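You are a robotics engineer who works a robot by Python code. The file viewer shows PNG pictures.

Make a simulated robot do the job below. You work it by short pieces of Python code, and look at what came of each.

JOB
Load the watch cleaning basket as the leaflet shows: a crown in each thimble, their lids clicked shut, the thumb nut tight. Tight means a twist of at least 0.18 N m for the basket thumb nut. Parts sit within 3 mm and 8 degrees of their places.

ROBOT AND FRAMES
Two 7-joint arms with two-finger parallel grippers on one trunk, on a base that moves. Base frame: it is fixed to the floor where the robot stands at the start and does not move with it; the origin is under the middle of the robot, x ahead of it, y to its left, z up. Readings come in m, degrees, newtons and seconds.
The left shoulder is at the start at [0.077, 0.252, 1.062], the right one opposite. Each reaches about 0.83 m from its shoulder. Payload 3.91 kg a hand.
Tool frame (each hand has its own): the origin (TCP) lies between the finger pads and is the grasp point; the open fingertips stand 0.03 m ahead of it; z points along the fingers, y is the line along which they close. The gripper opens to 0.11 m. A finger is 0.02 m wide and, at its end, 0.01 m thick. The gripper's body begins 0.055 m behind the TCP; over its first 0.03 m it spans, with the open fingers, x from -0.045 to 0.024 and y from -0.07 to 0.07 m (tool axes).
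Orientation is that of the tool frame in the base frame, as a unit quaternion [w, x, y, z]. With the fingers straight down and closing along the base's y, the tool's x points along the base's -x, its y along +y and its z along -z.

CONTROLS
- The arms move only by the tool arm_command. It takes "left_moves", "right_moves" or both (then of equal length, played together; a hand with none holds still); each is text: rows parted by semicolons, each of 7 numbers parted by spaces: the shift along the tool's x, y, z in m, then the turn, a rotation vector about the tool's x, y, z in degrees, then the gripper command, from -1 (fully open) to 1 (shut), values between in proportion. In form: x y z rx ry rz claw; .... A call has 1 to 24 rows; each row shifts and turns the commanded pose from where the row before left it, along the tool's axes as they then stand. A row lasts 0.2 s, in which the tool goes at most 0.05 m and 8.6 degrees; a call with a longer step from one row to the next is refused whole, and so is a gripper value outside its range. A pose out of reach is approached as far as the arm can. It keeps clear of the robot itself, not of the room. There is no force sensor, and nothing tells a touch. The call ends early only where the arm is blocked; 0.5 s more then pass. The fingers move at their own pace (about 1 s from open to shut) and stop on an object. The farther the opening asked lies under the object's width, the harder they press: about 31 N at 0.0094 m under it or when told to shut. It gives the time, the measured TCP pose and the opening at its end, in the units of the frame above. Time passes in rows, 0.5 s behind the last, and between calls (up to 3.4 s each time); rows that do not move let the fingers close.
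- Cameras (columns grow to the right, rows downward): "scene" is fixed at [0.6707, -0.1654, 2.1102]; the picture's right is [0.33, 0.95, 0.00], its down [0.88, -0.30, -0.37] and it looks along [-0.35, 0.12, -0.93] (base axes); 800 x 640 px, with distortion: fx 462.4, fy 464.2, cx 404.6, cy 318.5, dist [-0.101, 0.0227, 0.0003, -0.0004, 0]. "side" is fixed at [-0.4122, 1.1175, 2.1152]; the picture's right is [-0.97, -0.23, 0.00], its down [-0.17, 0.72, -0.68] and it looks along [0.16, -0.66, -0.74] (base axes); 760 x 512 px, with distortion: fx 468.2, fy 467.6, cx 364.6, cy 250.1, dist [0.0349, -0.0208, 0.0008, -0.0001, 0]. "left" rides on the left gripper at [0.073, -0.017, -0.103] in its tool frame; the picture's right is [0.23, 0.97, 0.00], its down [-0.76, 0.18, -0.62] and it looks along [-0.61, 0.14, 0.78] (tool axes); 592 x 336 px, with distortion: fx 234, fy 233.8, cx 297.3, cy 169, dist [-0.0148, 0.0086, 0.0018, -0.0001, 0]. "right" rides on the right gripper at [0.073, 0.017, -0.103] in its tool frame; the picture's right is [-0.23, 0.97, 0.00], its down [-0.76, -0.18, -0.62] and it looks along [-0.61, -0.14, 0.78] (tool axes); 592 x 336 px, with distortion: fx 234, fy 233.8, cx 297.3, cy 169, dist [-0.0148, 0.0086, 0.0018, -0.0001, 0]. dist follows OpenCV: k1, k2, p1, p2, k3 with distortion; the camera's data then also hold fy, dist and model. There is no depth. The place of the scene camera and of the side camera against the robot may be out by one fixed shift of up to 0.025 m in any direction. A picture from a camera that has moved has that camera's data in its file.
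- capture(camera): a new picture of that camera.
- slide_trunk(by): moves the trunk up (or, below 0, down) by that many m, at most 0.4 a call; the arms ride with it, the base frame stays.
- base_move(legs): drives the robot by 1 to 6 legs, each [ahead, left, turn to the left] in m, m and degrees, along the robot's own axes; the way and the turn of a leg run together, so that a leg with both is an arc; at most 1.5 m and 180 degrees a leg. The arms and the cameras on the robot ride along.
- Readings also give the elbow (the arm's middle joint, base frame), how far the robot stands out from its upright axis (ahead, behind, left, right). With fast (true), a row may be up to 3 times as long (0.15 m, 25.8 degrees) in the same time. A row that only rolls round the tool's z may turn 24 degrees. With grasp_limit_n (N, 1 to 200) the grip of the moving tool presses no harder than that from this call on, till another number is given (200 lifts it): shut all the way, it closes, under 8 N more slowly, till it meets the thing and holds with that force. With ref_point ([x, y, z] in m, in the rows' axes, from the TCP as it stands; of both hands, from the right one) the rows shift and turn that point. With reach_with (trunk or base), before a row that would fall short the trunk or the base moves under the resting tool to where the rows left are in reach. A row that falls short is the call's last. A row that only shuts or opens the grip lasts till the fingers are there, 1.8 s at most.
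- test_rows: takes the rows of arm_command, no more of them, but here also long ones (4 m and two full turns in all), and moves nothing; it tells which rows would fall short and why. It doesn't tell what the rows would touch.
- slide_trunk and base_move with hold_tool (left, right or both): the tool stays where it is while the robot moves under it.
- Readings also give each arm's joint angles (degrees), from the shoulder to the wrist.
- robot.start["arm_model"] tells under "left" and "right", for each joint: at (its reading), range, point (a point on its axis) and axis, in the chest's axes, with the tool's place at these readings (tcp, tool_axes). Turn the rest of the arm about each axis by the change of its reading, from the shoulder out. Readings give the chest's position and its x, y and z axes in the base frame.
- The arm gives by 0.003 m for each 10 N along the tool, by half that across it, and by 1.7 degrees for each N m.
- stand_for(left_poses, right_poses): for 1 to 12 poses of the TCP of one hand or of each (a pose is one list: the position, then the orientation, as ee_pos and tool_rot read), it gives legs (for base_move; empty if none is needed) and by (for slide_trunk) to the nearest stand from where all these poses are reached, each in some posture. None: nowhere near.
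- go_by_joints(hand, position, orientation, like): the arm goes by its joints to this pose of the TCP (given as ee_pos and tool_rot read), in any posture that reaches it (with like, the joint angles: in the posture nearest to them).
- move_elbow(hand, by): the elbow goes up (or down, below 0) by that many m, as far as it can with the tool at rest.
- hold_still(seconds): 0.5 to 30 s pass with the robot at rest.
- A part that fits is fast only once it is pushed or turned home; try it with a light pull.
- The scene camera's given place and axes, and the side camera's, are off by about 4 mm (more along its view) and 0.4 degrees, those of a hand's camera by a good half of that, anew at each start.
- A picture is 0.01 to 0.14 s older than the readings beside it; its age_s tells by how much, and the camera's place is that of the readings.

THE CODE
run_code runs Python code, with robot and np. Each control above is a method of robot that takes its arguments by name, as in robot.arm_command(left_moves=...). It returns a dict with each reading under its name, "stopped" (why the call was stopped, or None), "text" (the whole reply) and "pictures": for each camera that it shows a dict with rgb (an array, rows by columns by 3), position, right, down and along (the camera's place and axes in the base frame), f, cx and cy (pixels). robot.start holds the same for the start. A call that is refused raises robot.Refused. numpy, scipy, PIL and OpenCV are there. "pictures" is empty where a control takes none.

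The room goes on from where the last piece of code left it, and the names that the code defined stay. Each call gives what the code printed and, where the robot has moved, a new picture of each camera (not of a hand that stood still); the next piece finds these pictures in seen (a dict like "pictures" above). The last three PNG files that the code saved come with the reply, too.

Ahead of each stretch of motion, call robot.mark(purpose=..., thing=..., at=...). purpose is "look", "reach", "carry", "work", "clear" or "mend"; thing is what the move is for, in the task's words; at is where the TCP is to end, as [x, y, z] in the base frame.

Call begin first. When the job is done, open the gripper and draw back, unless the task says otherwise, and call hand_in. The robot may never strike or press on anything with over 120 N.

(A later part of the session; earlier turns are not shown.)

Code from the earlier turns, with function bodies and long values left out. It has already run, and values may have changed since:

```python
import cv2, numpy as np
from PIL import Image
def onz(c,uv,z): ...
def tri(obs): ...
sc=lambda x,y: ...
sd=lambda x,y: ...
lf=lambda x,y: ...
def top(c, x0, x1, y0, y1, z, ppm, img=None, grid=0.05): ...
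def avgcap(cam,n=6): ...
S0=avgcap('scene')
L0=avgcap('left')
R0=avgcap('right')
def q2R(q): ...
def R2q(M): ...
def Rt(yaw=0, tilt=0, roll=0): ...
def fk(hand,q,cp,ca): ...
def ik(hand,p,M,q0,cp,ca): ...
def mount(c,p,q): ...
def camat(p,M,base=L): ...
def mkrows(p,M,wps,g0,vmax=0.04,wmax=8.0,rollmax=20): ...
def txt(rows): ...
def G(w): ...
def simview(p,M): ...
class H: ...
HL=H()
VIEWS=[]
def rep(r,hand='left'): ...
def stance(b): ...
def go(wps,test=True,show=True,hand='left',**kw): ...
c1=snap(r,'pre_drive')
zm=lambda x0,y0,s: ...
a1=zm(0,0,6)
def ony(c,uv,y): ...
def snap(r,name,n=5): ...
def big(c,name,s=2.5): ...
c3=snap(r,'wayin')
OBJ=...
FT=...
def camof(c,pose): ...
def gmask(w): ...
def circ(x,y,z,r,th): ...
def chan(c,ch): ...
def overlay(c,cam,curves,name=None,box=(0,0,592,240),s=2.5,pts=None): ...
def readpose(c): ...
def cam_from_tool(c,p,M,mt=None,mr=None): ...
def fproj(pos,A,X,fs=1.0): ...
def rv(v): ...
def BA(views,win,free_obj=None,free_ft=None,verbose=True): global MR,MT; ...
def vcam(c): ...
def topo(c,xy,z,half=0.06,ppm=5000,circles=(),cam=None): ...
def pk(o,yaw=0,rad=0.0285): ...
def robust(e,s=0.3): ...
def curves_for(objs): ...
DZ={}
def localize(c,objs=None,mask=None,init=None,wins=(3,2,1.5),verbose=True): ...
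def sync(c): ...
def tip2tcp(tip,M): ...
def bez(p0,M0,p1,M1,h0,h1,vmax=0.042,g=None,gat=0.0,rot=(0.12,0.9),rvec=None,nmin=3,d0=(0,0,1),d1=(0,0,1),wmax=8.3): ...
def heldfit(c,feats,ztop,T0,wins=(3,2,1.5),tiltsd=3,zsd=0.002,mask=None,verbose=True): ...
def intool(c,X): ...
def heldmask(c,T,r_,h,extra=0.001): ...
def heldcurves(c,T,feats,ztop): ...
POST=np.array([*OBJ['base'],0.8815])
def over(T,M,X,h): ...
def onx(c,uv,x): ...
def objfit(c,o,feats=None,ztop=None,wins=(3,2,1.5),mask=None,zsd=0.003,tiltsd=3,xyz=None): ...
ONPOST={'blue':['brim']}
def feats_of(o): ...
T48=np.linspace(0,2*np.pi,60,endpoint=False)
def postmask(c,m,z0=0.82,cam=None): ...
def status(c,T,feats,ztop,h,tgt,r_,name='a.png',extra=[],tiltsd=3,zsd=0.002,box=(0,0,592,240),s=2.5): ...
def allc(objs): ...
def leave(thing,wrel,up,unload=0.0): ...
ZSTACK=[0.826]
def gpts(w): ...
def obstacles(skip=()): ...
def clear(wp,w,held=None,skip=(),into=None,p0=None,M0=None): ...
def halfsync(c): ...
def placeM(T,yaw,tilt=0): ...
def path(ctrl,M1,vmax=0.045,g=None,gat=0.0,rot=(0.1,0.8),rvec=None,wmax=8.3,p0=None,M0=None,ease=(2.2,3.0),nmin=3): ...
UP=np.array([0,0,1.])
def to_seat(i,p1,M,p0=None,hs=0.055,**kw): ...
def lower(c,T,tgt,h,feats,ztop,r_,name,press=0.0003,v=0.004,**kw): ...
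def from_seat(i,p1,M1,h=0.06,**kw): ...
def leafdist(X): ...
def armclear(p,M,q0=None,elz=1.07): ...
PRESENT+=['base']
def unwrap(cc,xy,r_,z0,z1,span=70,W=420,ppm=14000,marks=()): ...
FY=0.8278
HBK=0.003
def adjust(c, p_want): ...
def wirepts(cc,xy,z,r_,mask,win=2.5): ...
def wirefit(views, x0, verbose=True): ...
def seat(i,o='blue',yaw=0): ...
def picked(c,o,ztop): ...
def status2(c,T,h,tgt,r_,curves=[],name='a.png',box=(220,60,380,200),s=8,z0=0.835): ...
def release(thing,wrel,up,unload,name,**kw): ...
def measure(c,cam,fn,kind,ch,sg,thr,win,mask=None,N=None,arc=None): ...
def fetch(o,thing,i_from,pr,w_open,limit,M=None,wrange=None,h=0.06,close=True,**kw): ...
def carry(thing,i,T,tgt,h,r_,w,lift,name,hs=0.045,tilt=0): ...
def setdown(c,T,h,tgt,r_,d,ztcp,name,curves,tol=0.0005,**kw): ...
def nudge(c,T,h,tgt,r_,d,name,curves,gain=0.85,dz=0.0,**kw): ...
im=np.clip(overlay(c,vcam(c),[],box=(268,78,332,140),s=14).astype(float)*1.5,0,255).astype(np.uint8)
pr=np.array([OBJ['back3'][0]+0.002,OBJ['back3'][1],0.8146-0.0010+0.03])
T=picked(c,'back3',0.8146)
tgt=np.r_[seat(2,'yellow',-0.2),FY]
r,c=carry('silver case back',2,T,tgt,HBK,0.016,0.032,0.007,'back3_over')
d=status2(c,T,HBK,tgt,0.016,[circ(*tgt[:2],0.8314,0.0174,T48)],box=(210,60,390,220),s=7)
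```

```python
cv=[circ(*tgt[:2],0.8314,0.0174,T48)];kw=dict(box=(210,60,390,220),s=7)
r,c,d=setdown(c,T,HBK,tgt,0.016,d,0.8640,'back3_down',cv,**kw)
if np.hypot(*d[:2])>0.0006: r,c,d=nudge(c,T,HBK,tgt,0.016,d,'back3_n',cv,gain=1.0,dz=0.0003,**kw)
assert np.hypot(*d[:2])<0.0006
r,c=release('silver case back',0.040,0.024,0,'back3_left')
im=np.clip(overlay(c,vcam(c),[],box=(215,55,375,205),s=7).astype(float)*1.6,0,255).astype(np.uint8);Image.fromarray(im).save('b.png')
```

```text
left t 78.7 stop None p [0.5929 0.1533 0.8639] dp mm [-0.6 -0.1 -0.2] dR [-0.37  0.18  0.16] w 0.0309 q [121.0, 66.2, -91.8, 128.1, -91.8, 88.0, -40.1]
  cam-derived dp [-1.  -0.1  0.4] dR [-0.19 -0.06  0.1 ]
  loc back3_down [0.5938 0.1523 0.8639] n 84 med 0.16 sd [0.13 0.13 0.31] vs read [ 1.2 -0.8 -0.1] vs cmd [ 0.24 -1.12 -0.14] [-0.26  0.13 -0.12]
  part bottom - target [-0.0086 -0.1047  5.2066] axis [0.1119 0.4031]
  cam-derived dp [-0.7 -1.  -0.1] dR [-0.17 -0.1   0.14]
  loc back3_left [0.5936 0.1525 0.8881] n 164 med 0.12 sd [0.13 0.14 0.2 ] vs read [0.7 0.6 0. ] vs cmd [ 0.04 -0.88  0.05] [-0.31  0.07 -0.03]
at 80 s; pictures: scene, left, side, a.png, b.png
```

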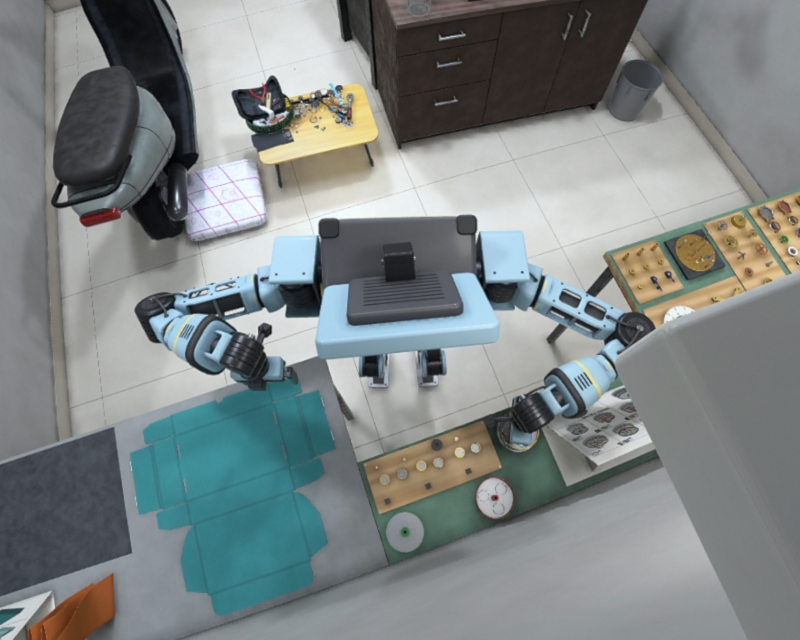

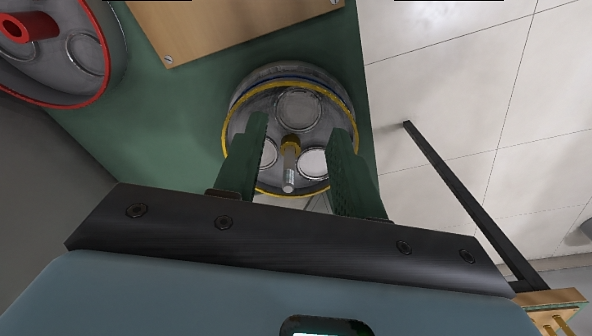

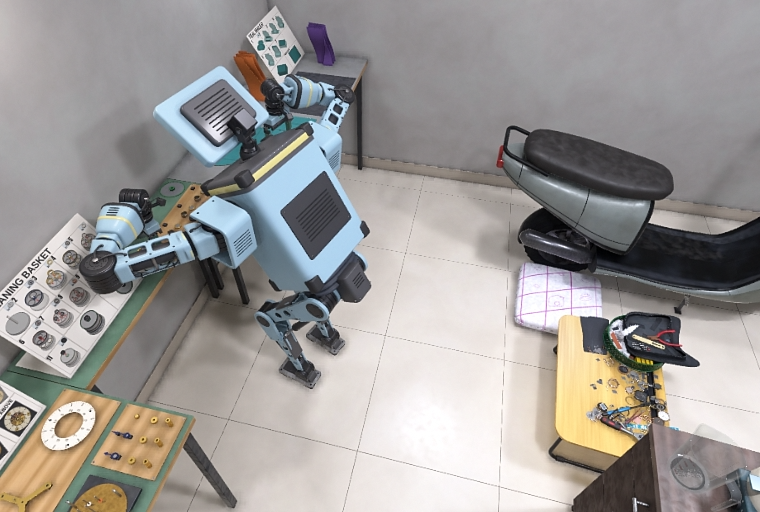

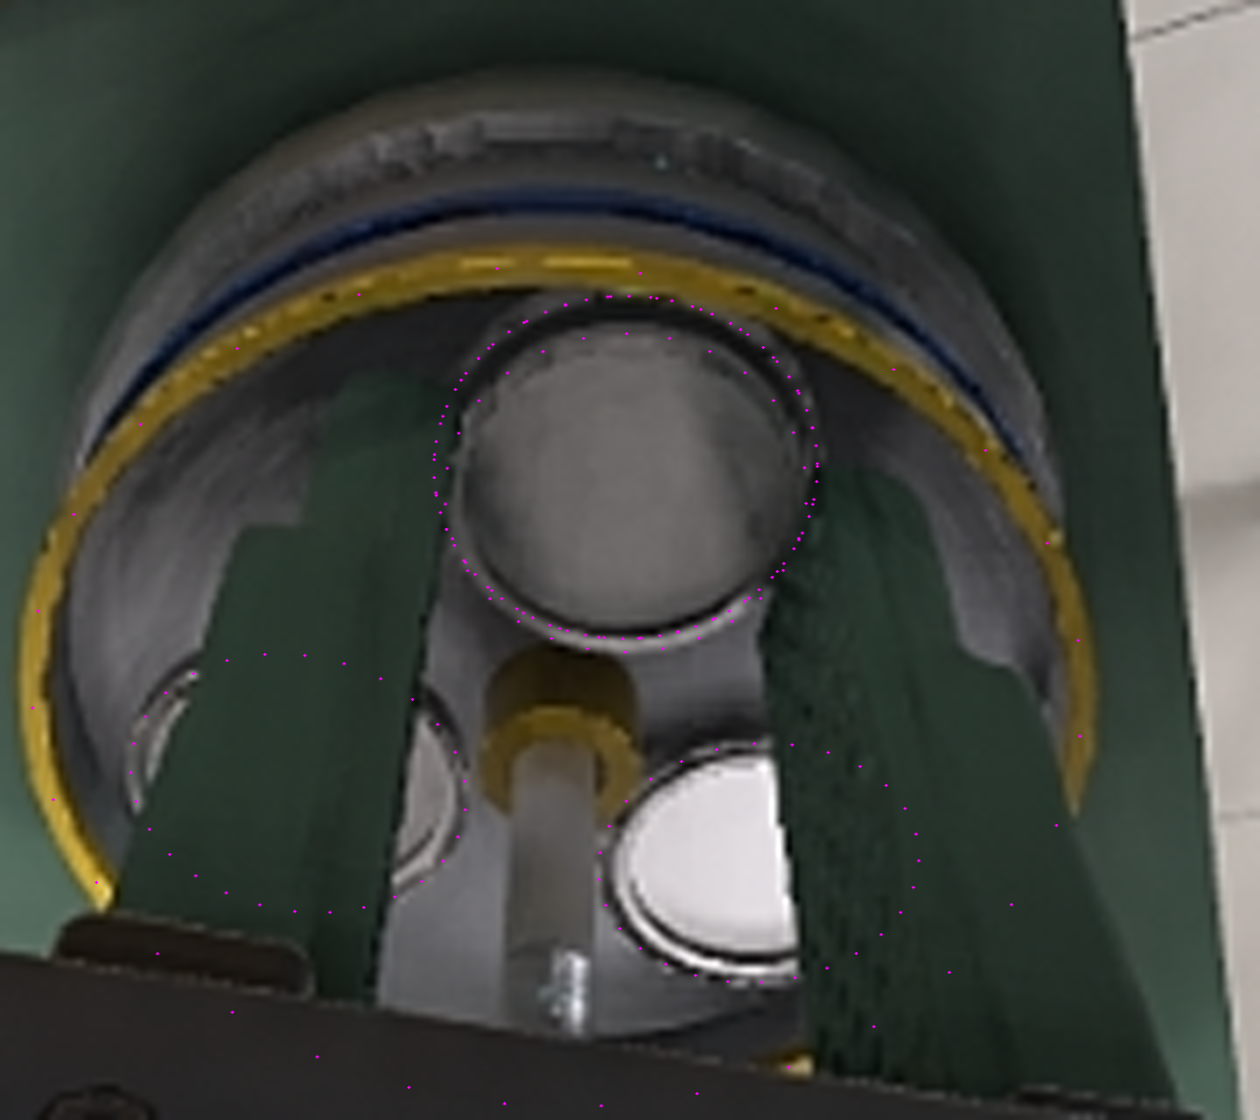

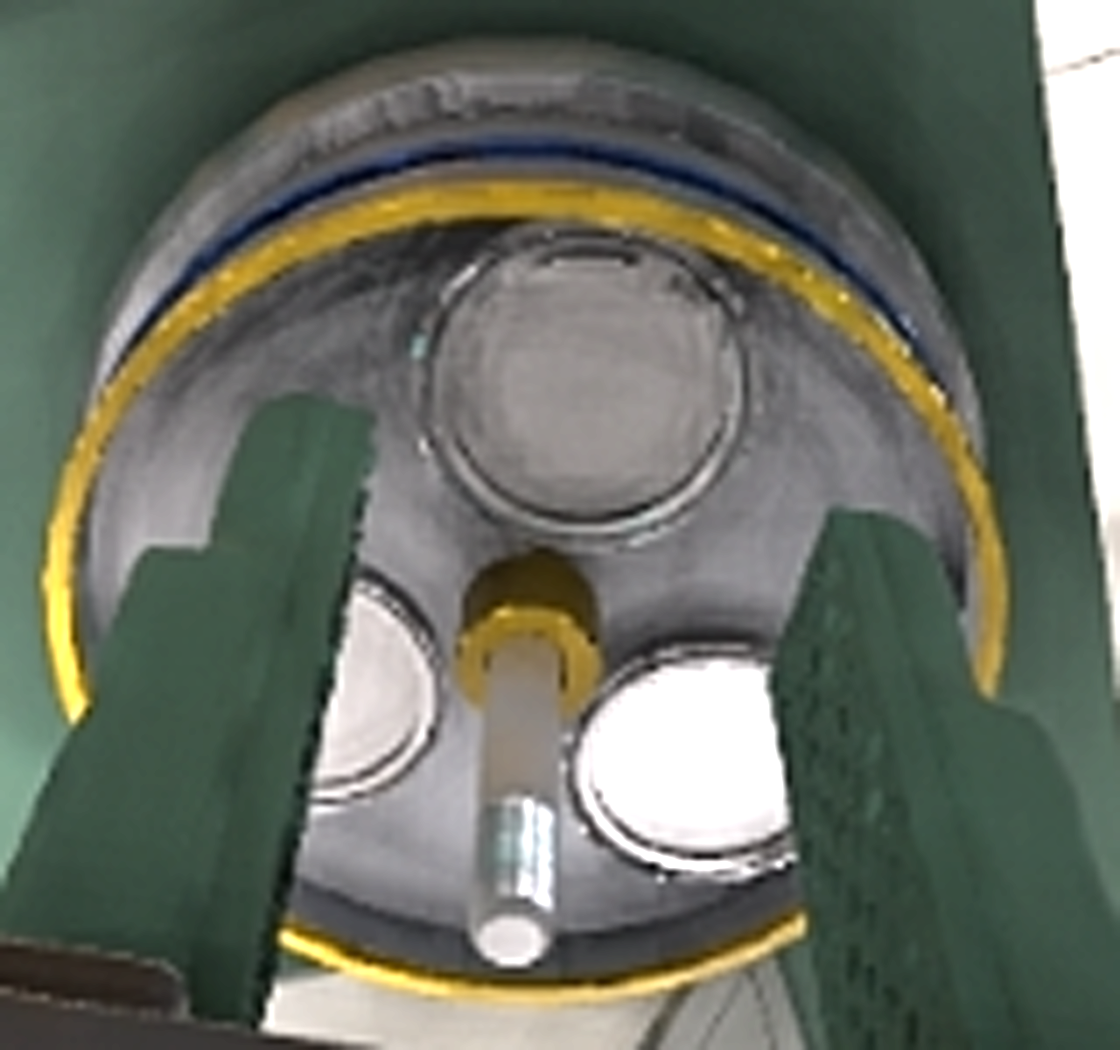

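```python
halfsync(c); M=Rt(0,10)
pg=tip2tcp([OBJ['red'][0]+0.001,OBJ['red'][1],0.8125],M)
wp=path([HL.p+[0,-0.015,0.03],[0.66,0.08,0.93],pg+[-0.005,0,0.07],pg+UP*0.03,pg],M,g=G(0.034),gat=0.1,rot=(0.15,0.8),ease=(2.2,4))
o=clear(wp,0.04,skip=('red',)); print({k:round(v*1e3) for k,v in armclear(pg,M,elz=1.05)[0].items()})
assert min(o.values())>0.005
robot.mark(purpose='reach',thing='red tray',at=list(pg))
r=go(wp+[dict(g=1)],grasp_limit_n=15); c=snap(r,'red_grip'); PRESENT.remove('red')
T=(np.array([-0.0005,0,0.0205]),M.T.copy()); T=heldfit(c,['rrim','rhole'],0.8225,T,wins=(5,3,2,1.5)); localize(c,mask=heldmask(c,T,0.052,0.024))
assert 0.013<r['left_width']<0.017
print(c['tp']+c['tM']@T[0],np.degrees(c['tM']@T[1][:,2])[:2])
overlay(c,vcam(c),allc(PRESENT)+heldcurves(c,T,['rrim','rhole'],0.8225),'b.png')
halfsync(c); HRD=0.0248
p1=over(T,M,POST+UP*0.007,HRD)
wp=path([HL.p+UP*0.10,HL.p+[-0.03,0.02,0.125],p1+[0.01,-0.01,0.022],p1],M,vmax=0.036)
o=clear(wp,0.016,(T,0.052,HRD))
assert min(o.values())>0.0035
robot.mark(purpose='carry',thing='red tray',at=list(p1-UP*0.05))
r=go(wp); c=snap(r,'red_over')
T,d=status(c,T,['rrim','rhole'],0.8225,HRD,POST,0.052)
```

```text
clear {'stack': np.float64(19.0), 'post': np.float64(19.9), 'wall': np.float64(26.5), 'leaf': np.float64(68.4), 'th1': np.float64(77.4)}
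{'fore': 38, 'grip': 139, 'wrist': 140, 'wall': 27, 'err': 0}
left t 84.1 stop None p [0.7391 0.0497 0.8402] dp mm [-1.6  0.4 -1.8] dR [0.32 0.02 0.26] w 0.0144 q [119.4, 41.8, -93.4, 95.1, -101.8, 82.2, -107.5]
  cam-derived dp [-0.9  0.6 -0.6] dR [0.15 0.04 0.33]
  held [-1.9149  0.1491 17.691 ] shift [0.91 0.15 3.01] tilt [0.47 0.26] n 74 med 0.12 sd [0.09 0.07 0.14 0.31 0.43]
  loc red_grip [0.74   0.0494 0.8404] n 20 med 0.15 sd [0.18 0.34 0.62] vs read [ 0.7 -0.8 -0.4] vs cmd [-0.66  0.11 -1.62] [0.21 0.   0.3 ]
[0.745  0.0497 0.8233] [0.4716 0.059 ]
  clear {'wall': np.float64(4.7), 'post': np.float64(9.2), 'leaf': np.float64(22.8), 'stack': np.float64(49.0), 'th1': np.float64(71.1)}
left t 86.5 stop None p [0.6015 0.1747 0.9297] dp mm [-0.7 -0.  -0.7] dR [0.22 0.02 0.13] w 0.0143 q [129.5, 71.1, -86.4, 132.9, -91.0, 94.4, -100.4]
  cam-derived dp [-1.9  0.7 -0.8] dR [0.07 0.1  0.12]
  held [-2.0066  0.2327 17.7447] shift [ 0.1   0.08 -0.04] tilt [-0.18  0.16] n 69 med 0.10 sd [0.09 0.07 0.14 0.32 0.44]
  loc red_over [0.6016 0.1753 0.9296] n 144 med 0.12 sd [0.19 0.17 0.35] vs read [0.8 0.1 0. ] vs cmd [-0.58  0.62 -0.75] [0.17 0.11 0.06]
  part bottom - target [-0.4897  0.7613  6.2073] axis [0.4068 0.2594]
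at 86 s; pictures: scene, left, side, b.png, a.png
```

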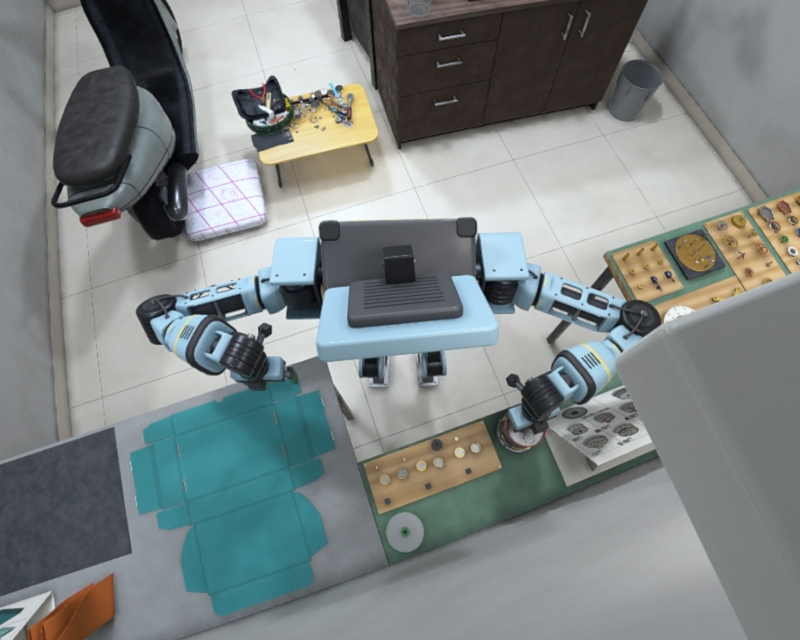

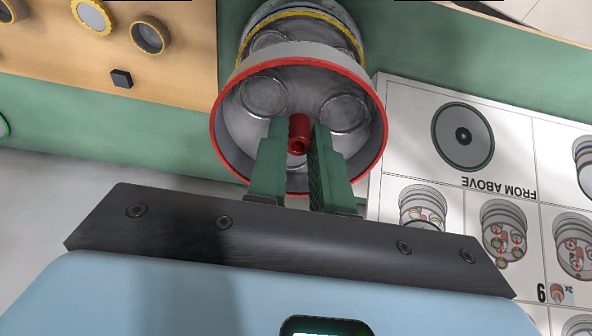

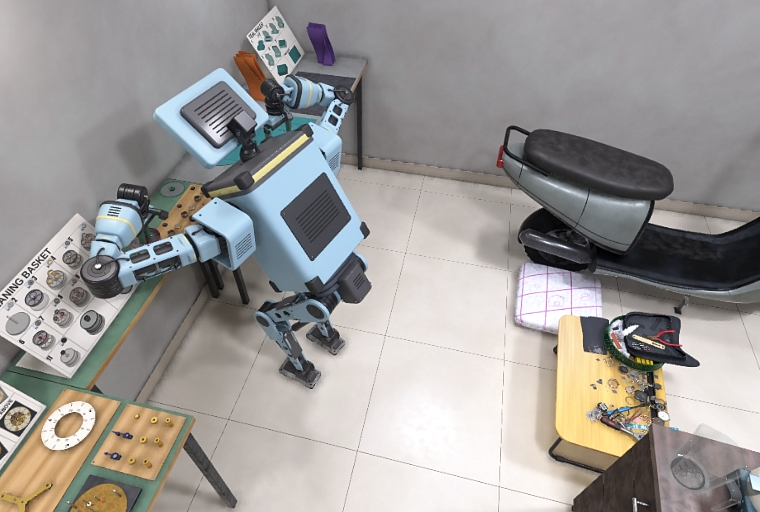

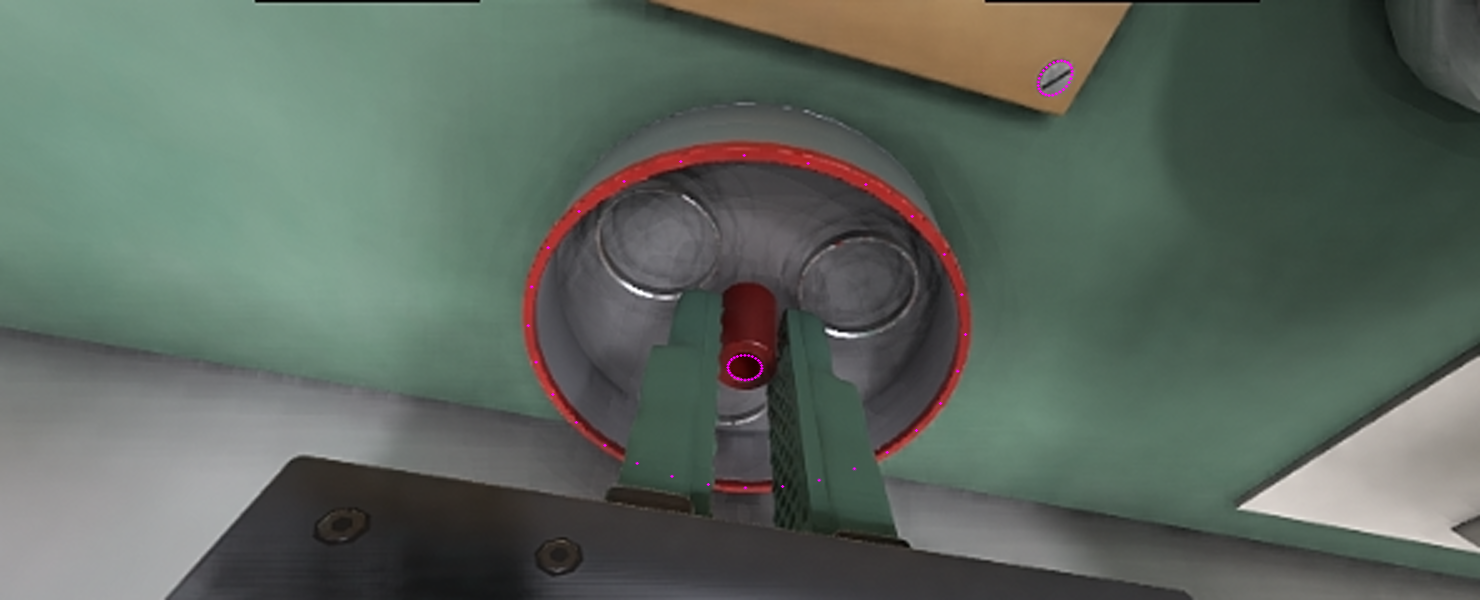

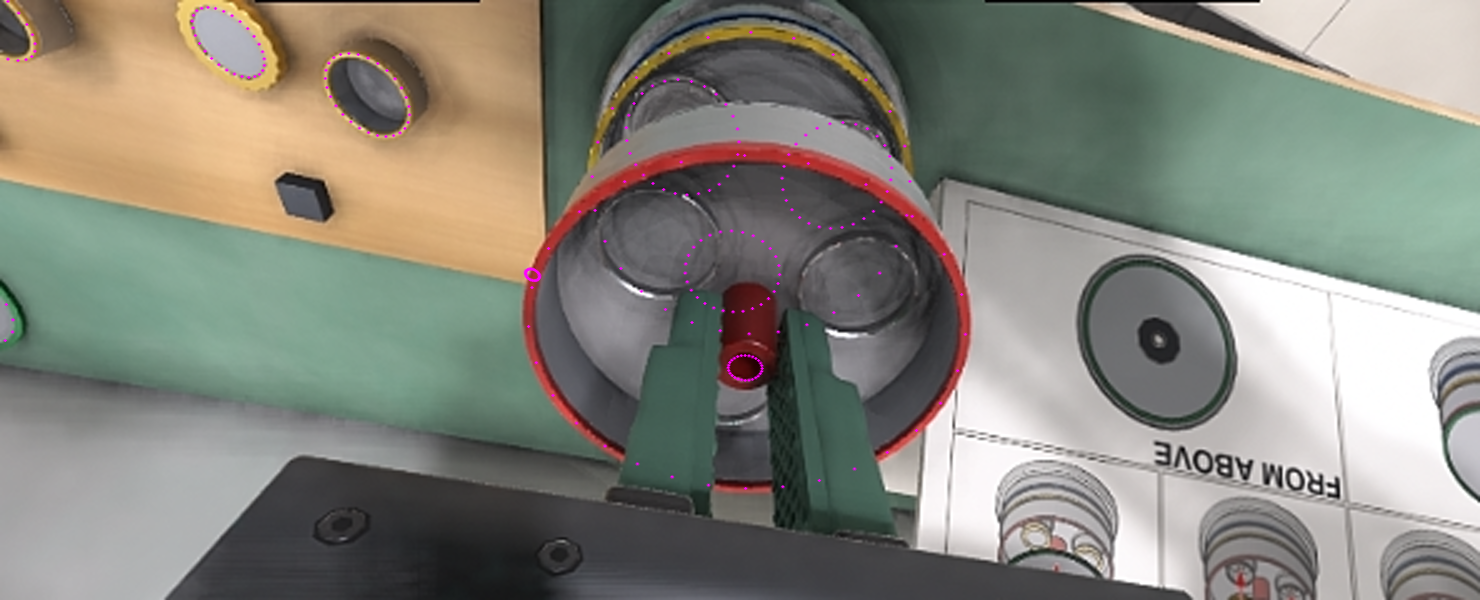

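```python
sync(c); M=HL.M.copy()
p1=over(T,M,POST-UP*0.010,HRD)
r=go([dict(p=np.r_[p1[:2],HL.p[2]-0.002]),dict(p=p1,v=0.005)]); c=snap(r,'red_in')
T,d=status(c,T,['rrim','rhole'],0.8225,HRD,POST,0.052,name='b.png')
assert d[2]<-0.008 and np.hypot(*d[:2])<0.001
halfsync(c);M=HL.M.copy(); tgt=np.r_[OBJ['base'],0.8387]
for o in('yw0','yw1','yw2','yellow'): PRESENT.remove(o)
r=go([dict(p=over(T,M,tgt+UP*0.008,HRD),v=0.016),dict(p=over(T,M,tgt-UP*0.002,HRD),v=0.005)]); c=snap(r,'red_down')
T,d=status(c,T,['rrim'],0.8225,HRD,tgt,0.052)
```

```text
left t 87.5 stop None p [0.6022 0.1736 0.9135] dp mm [ 0.1 -1.   0.1] dR [ 0.15 -0.1   0.19] w 0.0143 q [127.4, 71.1, -87.4, 133.1, -93.5, 92.8, -100.1]
  cam-derived dp [-0.2 -0.6  0.7] dR [ 0.03 -0.07  0.22]
  held [-1.9732  0.253  17.7056] shift [-0.04  0.02  0.03] tilt [0.03 0.  ] n 68 med 0.10 sd [0.09 0.07 0.14 0.33 0.44]
  loc red_in [0.6026 0.1739 0.9139] n 125 med 0.10 sd [0.18 0.2  0.35] vs read [ 0.5 -0.1  0. ] vs cmd [ 0.49 -0.66  0.46] [ 0.11 -0.04  0.01]
  part bottom - target [ 0.4653 -0.5588 -9.5034] axis [0.4019 0.1496]
left t 88.6 stop None p [0.6023 0.1737 0.8811] dp mm [ 0.1 -0.8  2.5] dR [-0.11 -0.19 -0.06] w 0.0144 q [123.0, 71.5, -89.4, 133.7, -98.9, 89.2, -99.6]
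  cam-derived dp [-0.6 -0.8  2.6] dR [-0.13 -0.27  0.11]
  held [-1.9597  0.1968 17.5181] shift [-0.05 -0.06  0.18] tilt [ 0.38 -0.04] n 63 med 0.11 sd [0.1  0.07 0.15 0.31 0.45]
  loc red_down [0.6023 0.174  0.881 ] n 122 med 0.11 sd [0.3  0.25 0.38] vs read [ 0.1  0.4 -0.3] vs cmd [ 0.1  -0.46  2.44] [-0.05 -0.22  0.06]
  part bottom - target [ 0.0572 -0.5368  0.6392] axis [0.5757 0.2184]
at 89 s; pictures: scene, left, side, b.png, a.png
```

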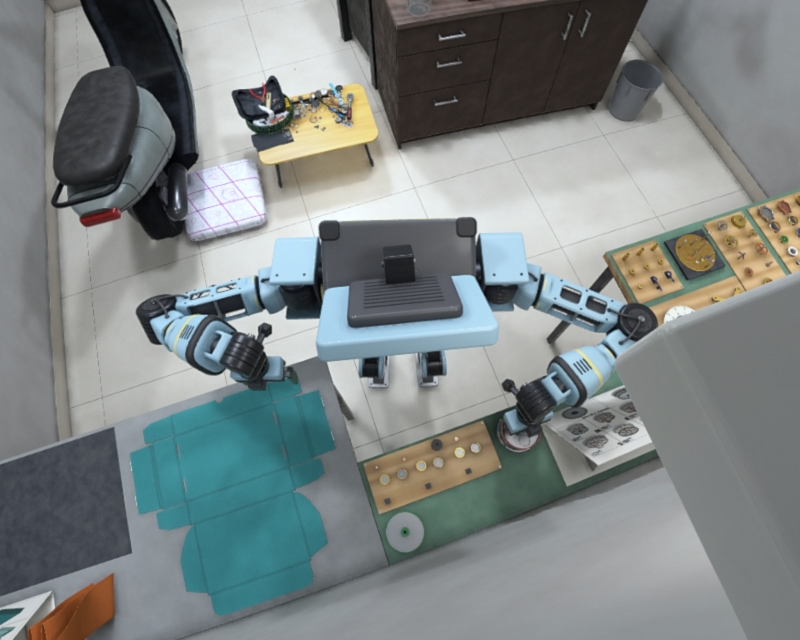

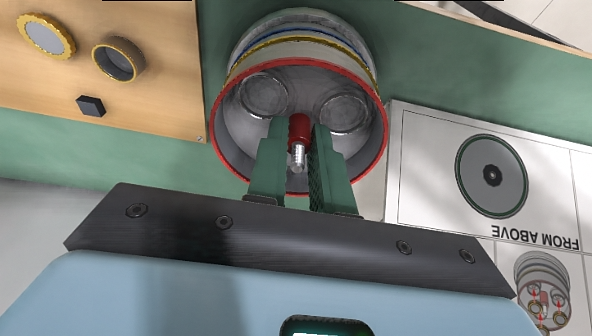

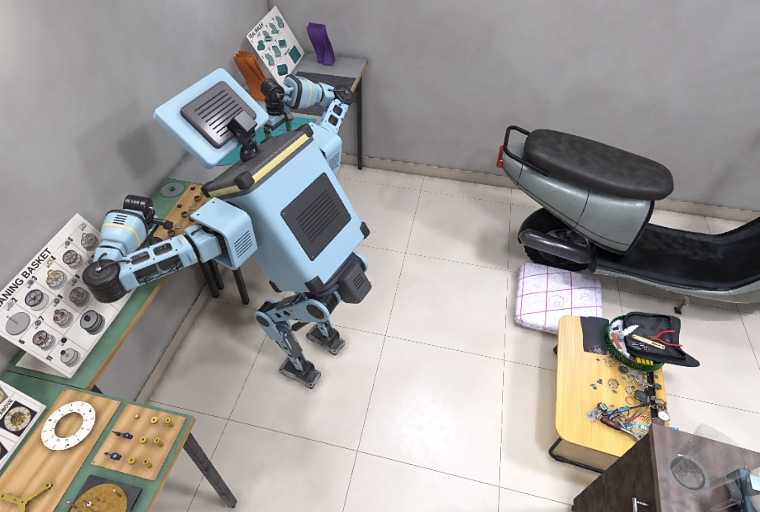

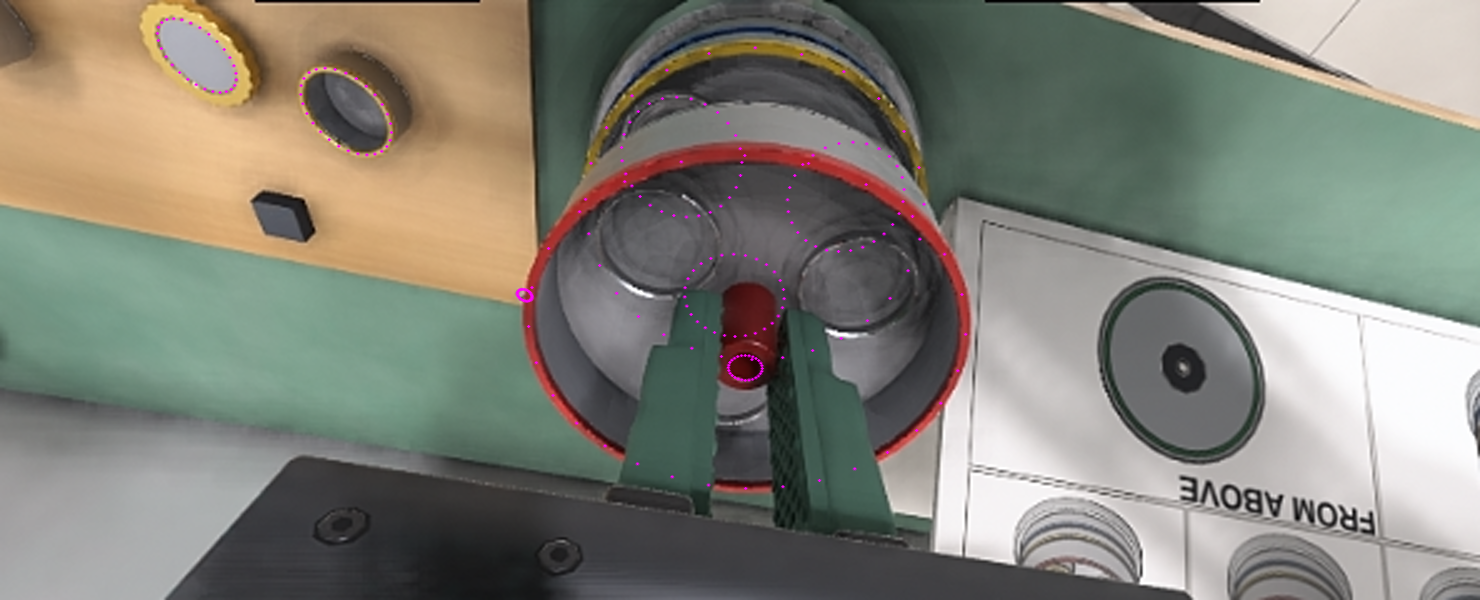

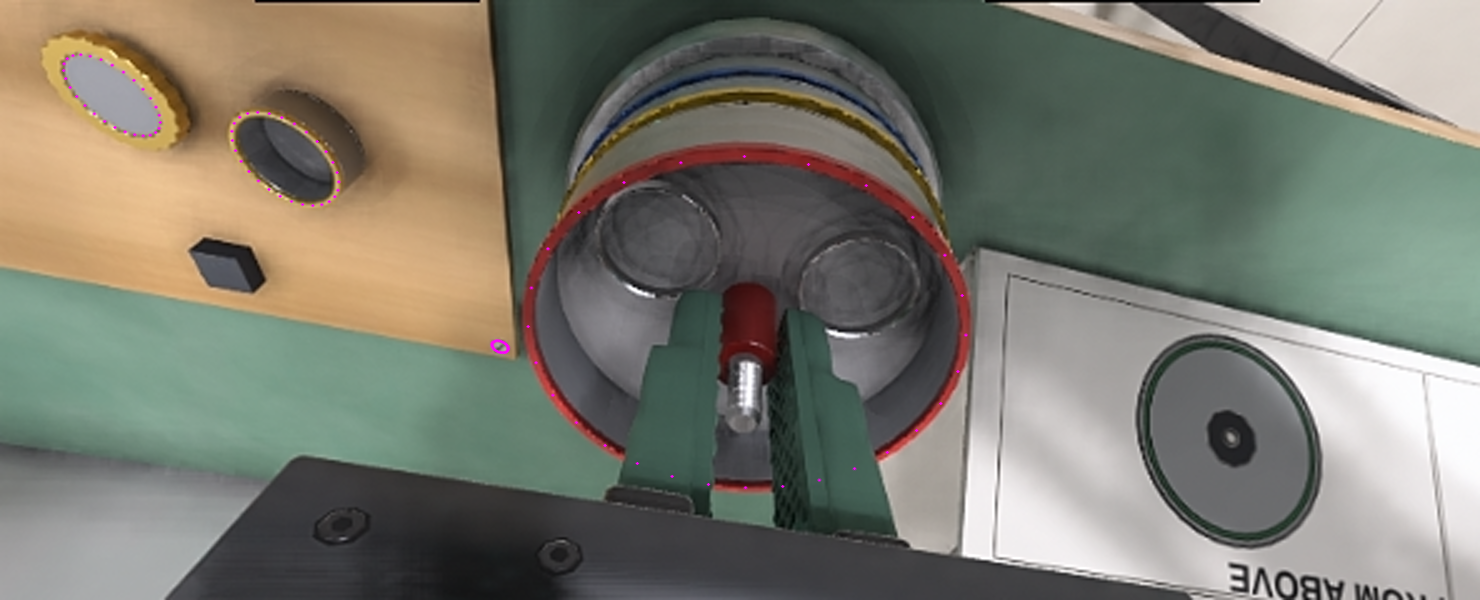

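```python
ZSTACK[0]=0.8645
r,c=release('red tray',0.035,0.04,0.002,'red_left')
OBJ['red']=list(OBJ['base']);DZ['red']=0.0412;ONPOST['red']=['rrim']
P_,_=objfit(c,'red',mask=c['_pm'],tiltsd=0.3)
xr=wirefit([(c,P_[:2],P_[2]-FT['rrim'][0],c['_pm'])],np.array([0.0288,0.0143,0.8031]))
overlay(c,vcam(c),[circ(*(P_[:2]+0.0288*np.array([np.cos(a),np.sin(a)])),0.8031+P_[2]-FT['rrim'][0],0.0143,T48) for a in np.radians([0,120,240])],'a.png',box=(210,0,400,160),s=7)
V={c_['name']:c_ for c_ in VIEWS}
print('crown tops',[onz(vcam(L0),[lf(*u)],0.8115)[0] for u in((510,162),(262,121),(126,88))])
print(tri([(vcam(L0),lf(510,162)),(vcam(c1),a1(152,35)),(vcam(c3),np.array([977,5])/2.5)]))
print('nut',onz(R0,[[371.5,164.5]],0.817),onz(S0,[sc(347,298)],0.815),onz(S0,[sc(502,312)],0.817))
Image.fromarray(np.hstack([overlay(c1,vcam(c1),[],box=(10,0,50,30),s=16),overlay(V['ring3_at'],vcam(V['ring3_at']),[],box=(540,0,592,30+0),s=16)])).save('b.png')
```

```text
cam-derived dp [0.2 1.5 0.5] dR [-0.07 -0.32 -0.36]
  loc red_left [0.602  0.1749 0.9208] n 114 med 0.10 sd [0.34 0.26 0.44] vs read [-0.5  0.1 -0.2] vs cmd [-0.13  0.44  0.19] [-0.1  -0.22 -0.39]
   red [0.6073 0.1741 0.8628] vs expected [ 0.3  -0.6  -0.26] tilt [0.2 0. ]
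  seat R 0.0289 wire r 0.0145 z 0.8030 yaw [-0.2] n 91 med 0.20
crown tops [array([0.5647, 0.0114, 0.8115]), array([ 0.5706, -0.1395,  0.8115]), array([ 0.5666, -0.2156,  0.8115])]
(array([0.5676, 0.0103, 0.8106]), [array([-0.6,  1. ]), array([ 1.8, -0.3]), array([ 0.6, -1.8])])
nut [[ 0.5563 -0.0499  0.817 ]] [[ 0.563  -0.0362  0.815 ]] [[0.6071 0.0605 0.817 ]]
at 90 s; pictures: scene, left, side, a.png, b.png
```

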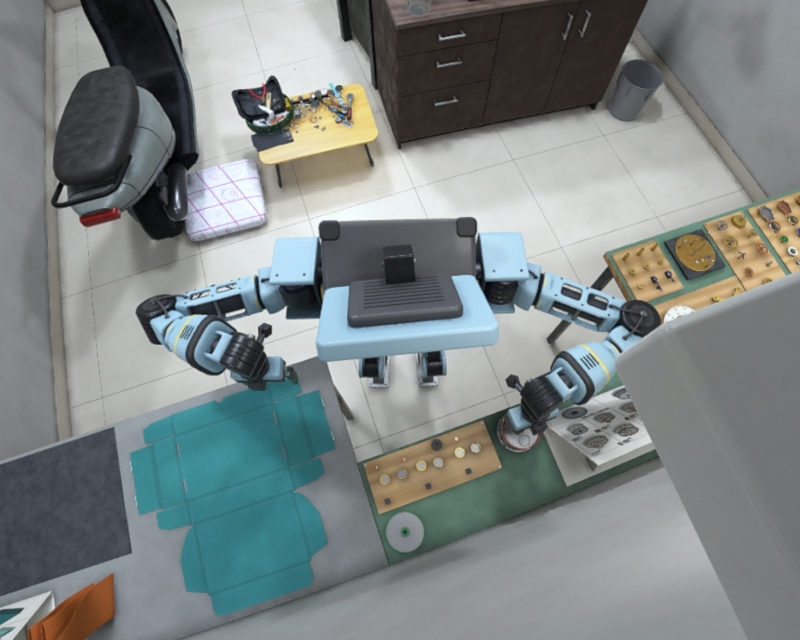

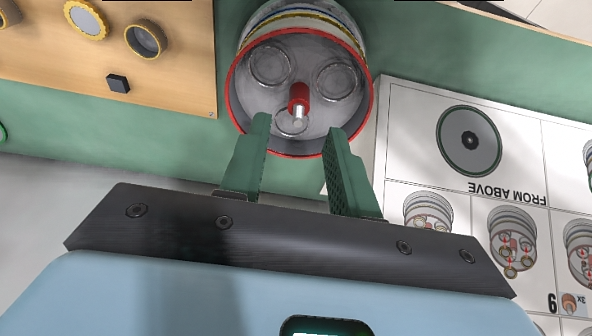

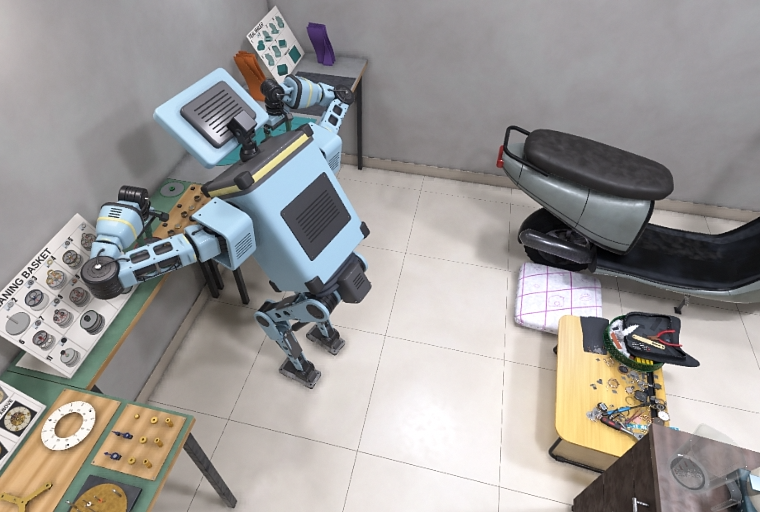

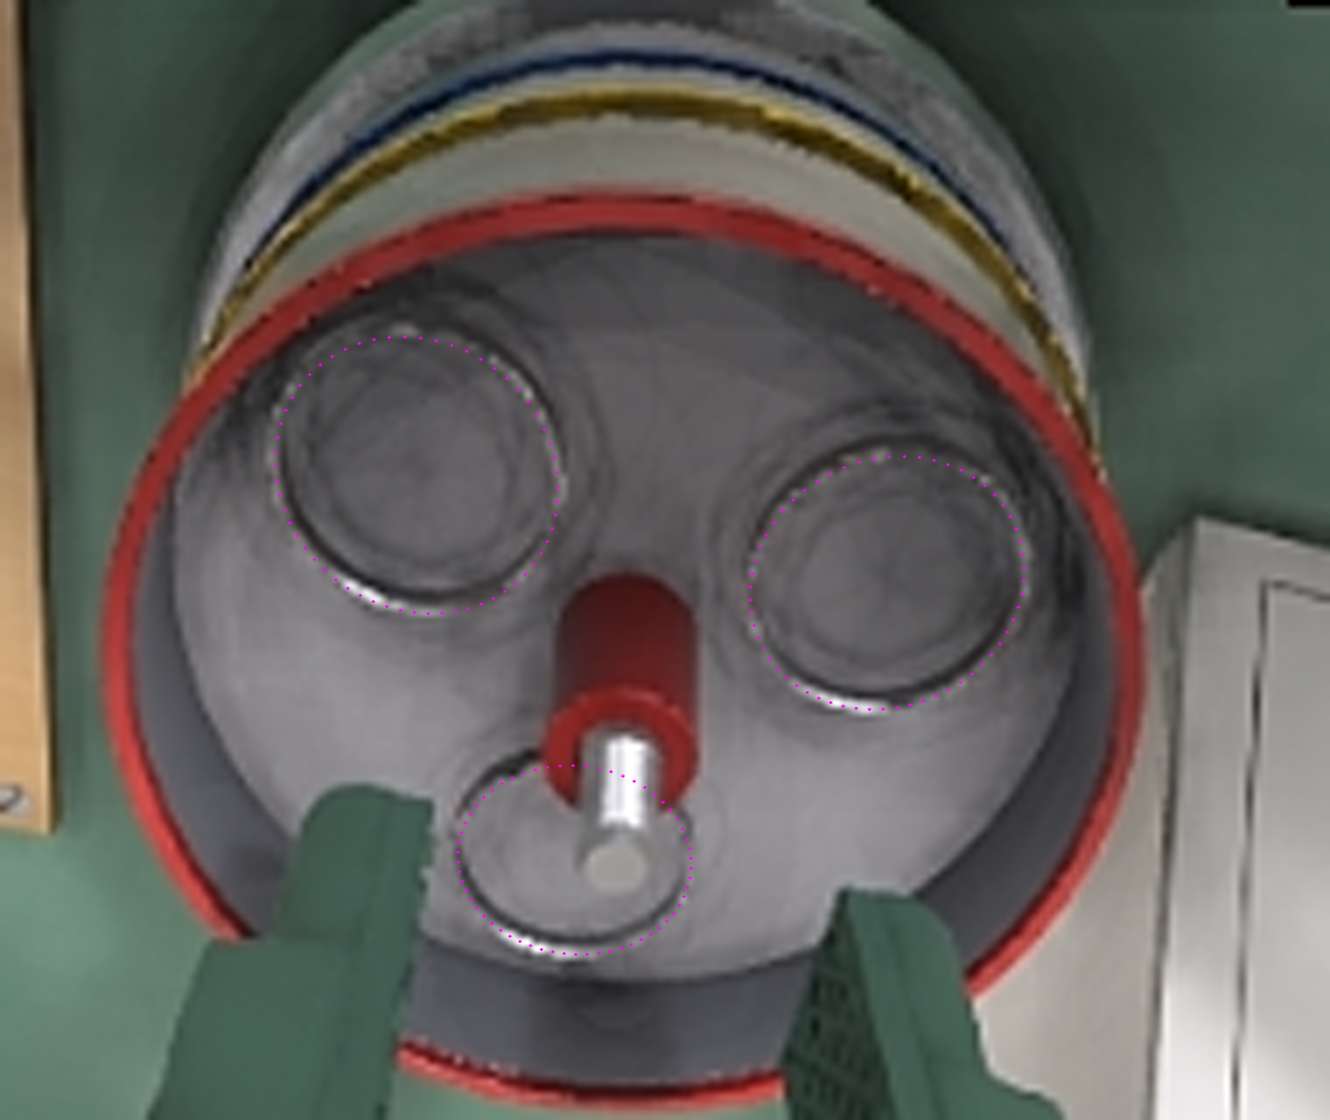

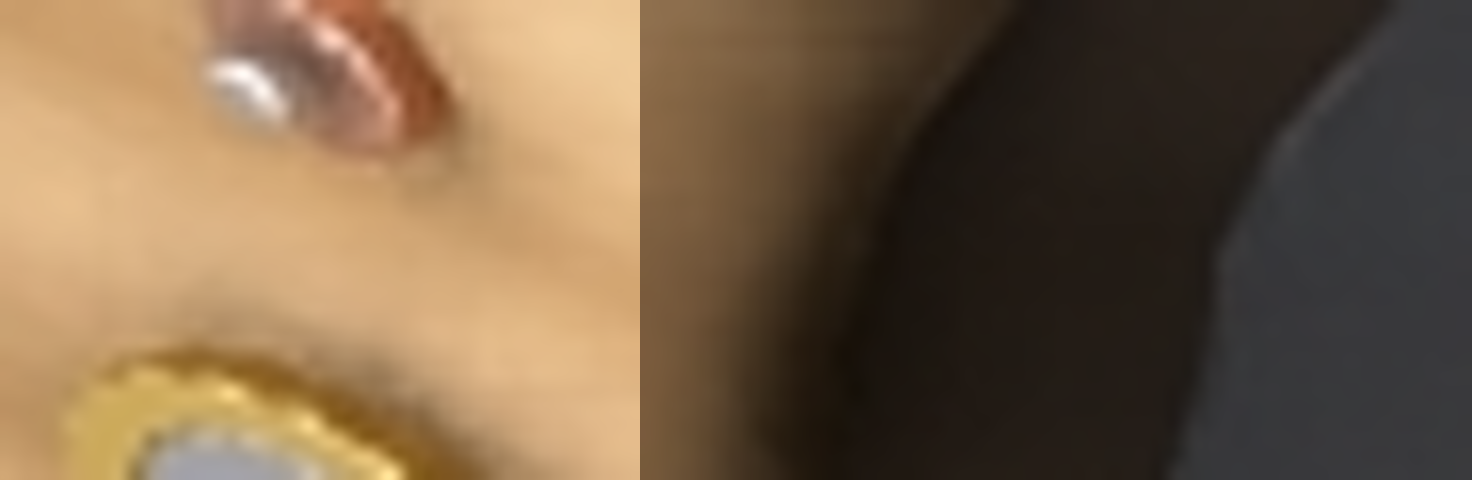

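```python
OBJ['red']=[0.6072,0.1742];DZ['red']=0.0410;PRESENT.append('red')
def seat(i,o='red',yaw=-0.1): return np.array(pk(o,yaw,0.0289)[i])
FT['rwire'][1]=0.0144
for i in range(3):
    k='rw%d'%i;OBJ[k]=list(seat(i));ONPOST[k]=['rwire'];DZ[k]=DZ['red'];PRESENT.append(k)
OBJ.update(crown1=[0.566,0.0105],crown2=[0.571,-0.1400],crown3=[0.567,-0.2160],nut=[0.564,-0.048])
for k in('crown1','crown2','crown3','nut'): ONPOST[k]=[];PRESENT.append(k)
_obst=obstacles
def obstacles(skip=()):
    O_=_obst(skip)
    for i,y in enumerate((0.0093,-0.1047,-0.2186)): O_['ped%d'%i]=(0.658,y,0.009,0.812)
    return O_
_gpts=gpts
def gpts(w):
    P_=_gpts(w); P_[P_[:,2]==0.03,2]=0.0325; return P_
import io,contextlib
def yawscan(o,ztip,w,yaws=(-75,-60,-45,-30,-15,0,15,30,45,60,75,90)):
    out=[]
    for y in yaws:
        with contextlib.redirect_stdout(io.StringIO()):
            cl=clear([],w,skip=(o,),p0=np.r_[OBJ[o],ztip+0.03],M0=Rt(y,0))
        out.append((y,round(min(cl.values())*1e3,1)))
    print(o,out)
for o in('th1','th2','th3'): yawscan(o,0.810,0.038)
FR=0.8405;HTH=0.0145
halfsync(c)
```

```text
th1 [(-75, np.float64(17.0)), (-60, np.float64(12.0)), (-45, np.float64(4.5)), (-30, np.float64(0.0)), (-15, np.float64(0.0)), (0, np.float64(0.0)), (15, np.float64(0.0)), (30, np.float64(1.5)), (45, np.float64(8.4)), (60, np.float64(14.7)), (75, np.float64(19.9)), (90, np.float64(22.5))]
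th2 [(-75, np.float64(4.0)), (-60, np.float64(9.4)), (-45, np.float64(4.1)), (-30, np.float64(0.6)), (-15, np.float64(2.4)), (0, np.float64(1.4)), (15, np.float64(1.1)), (30, np.float64(6.0)), (45, np.float64(4.9)), (60, np.float64(2.7)), (75, np.float64(4.2)), (90, np.float64(3.0))]
th3 [(-75, np.float64(13.7)), (-60, np.float64(16.4)), (-45, np.float64(8.9)), (-30, np.float64(3.4)), (-15, np.float64(2.3)), (0, np.float64(3.6)), (15, np.float64(2.1)), (30, np.float64(4.1)), (45, np.float64(4.5)), (60, np.float64(5.9)), (75, np.float64(4.5)), (90, np.float64(6.8))]
at 90 s; pictures: none, as the robot has not moved
```

```python
def grasp_at(o,M,ztip,xoff): return np.r_[OBJ[o],ztip]-M@np.array([xoff,0,0.03])
M=Rt(-55,0); pr=grasp_at('th1',M,0.8108,0.0025)
r,c=fetch('th1','thimble',3,pr,0.038,10,M=M,wrange=(0.022,0.028),h=0.09)
T=picked(c,'th1',0.817); T2=heldfit(c,['th'],0.8169,T,zsd=0.0003,tiltsd=0.5)
overlay(c,vcam(c),allc(PRESENT)+heldcurves(c,T,['th'],0.8169),'b.png');halfsync(c)
tgt=np.r_[seat(1),FR]
r,c=carry('thimble',1,T,tgt,HTH,0.013,0.026,0.008,'th1_over',hs=0.055)
cv=[circ(*tgt[:2],0.8441,0.0144,T48)];kw=dict(box=(210,60,390,220),s=7,z0=0.86)
T2=heldfit(c,['th'],0.8169,T,zsd=0.0003,tiltsd=0.5)
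d=status2(c,T2,HTH,tgt,0.013,cv,**kw)
```

```text
clear {'lid1': np.float64(6.9), 'post': np.float64(16.3), 'stack': np.float64(17.6), 'crown1': np.float64(22.6), 'ped0': np.float64(39.6)}
left t 93.9 stop None p [0.6112 0.0459 0.8416] dp mm [ 1.6 -0.4  0.8] dR [-0.15 -0.05 -0.13] w 0.0252 q [119.0, 46.0, -92.1, 116.5, -93.8, 86.9, -146.5]
  cam-derived dp [ 1.1 -0.7  1.9] dR [-0.07  0.08 -0.12]
  loc th1_grip [0.6106 0.0462 0.8425] n 31 med 0.25 sd [0.28 0.22 0.32] vs read [-0.3  0.6  0.3] vs cmd [ 0.94 -0.1   1.72] [-0.1   0.01 -0.04]
  held [ 3.0116  0.1815 25.5862] shift [ 0.23 -0.02 -0.06] tilt [ 0.09 -0.1 ] n 34 med 0.10 sd [0.17 0.12 0.28 0.77 0.78]
  clear {'stack': np.float64(7.0), 'lid1': np.float64(7.0), 'post': np.float64(11.4), 'leaf': np.float64(28.4), 'crown1': np.float64(28.5)}
left t 96.3 stop None p [0.5938 0.1973 0.8876] dp mm [-0.6  0.8 -0.9] dR [0.16 0.04 0.41] w 0.0251 q [119.8, 74.1, -85.0, 129.2, -88.6, 92.7, -166.6]
  cam-derived dp [-0.5 -0.2 -0.2] dR [0.11 0.1  0.39]
  held [ 2.9625  0.1864 25.6858] shift [ 0.27 -0.05 -0.16] tilt [ 0.24 -0.32] n 34 med 0.11 sd [0.17 0.13 0.28 0.77 0.79]
  loc th1_over [0.5938 0.1976 0.8879] n 56 med 0.25 sd [0.13 0.14 0.37] vs read [-0.1  0.5  0. ] vs cmd [-0.52  1.08 -0.65] [0.07 0.11 0.43]
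  part bottom - target [-0.4125  1.1285  7.1972] axis [ 0.3058 -0.5119]
at 96 s; pictures: scene, left, side, b.png, a.png
```

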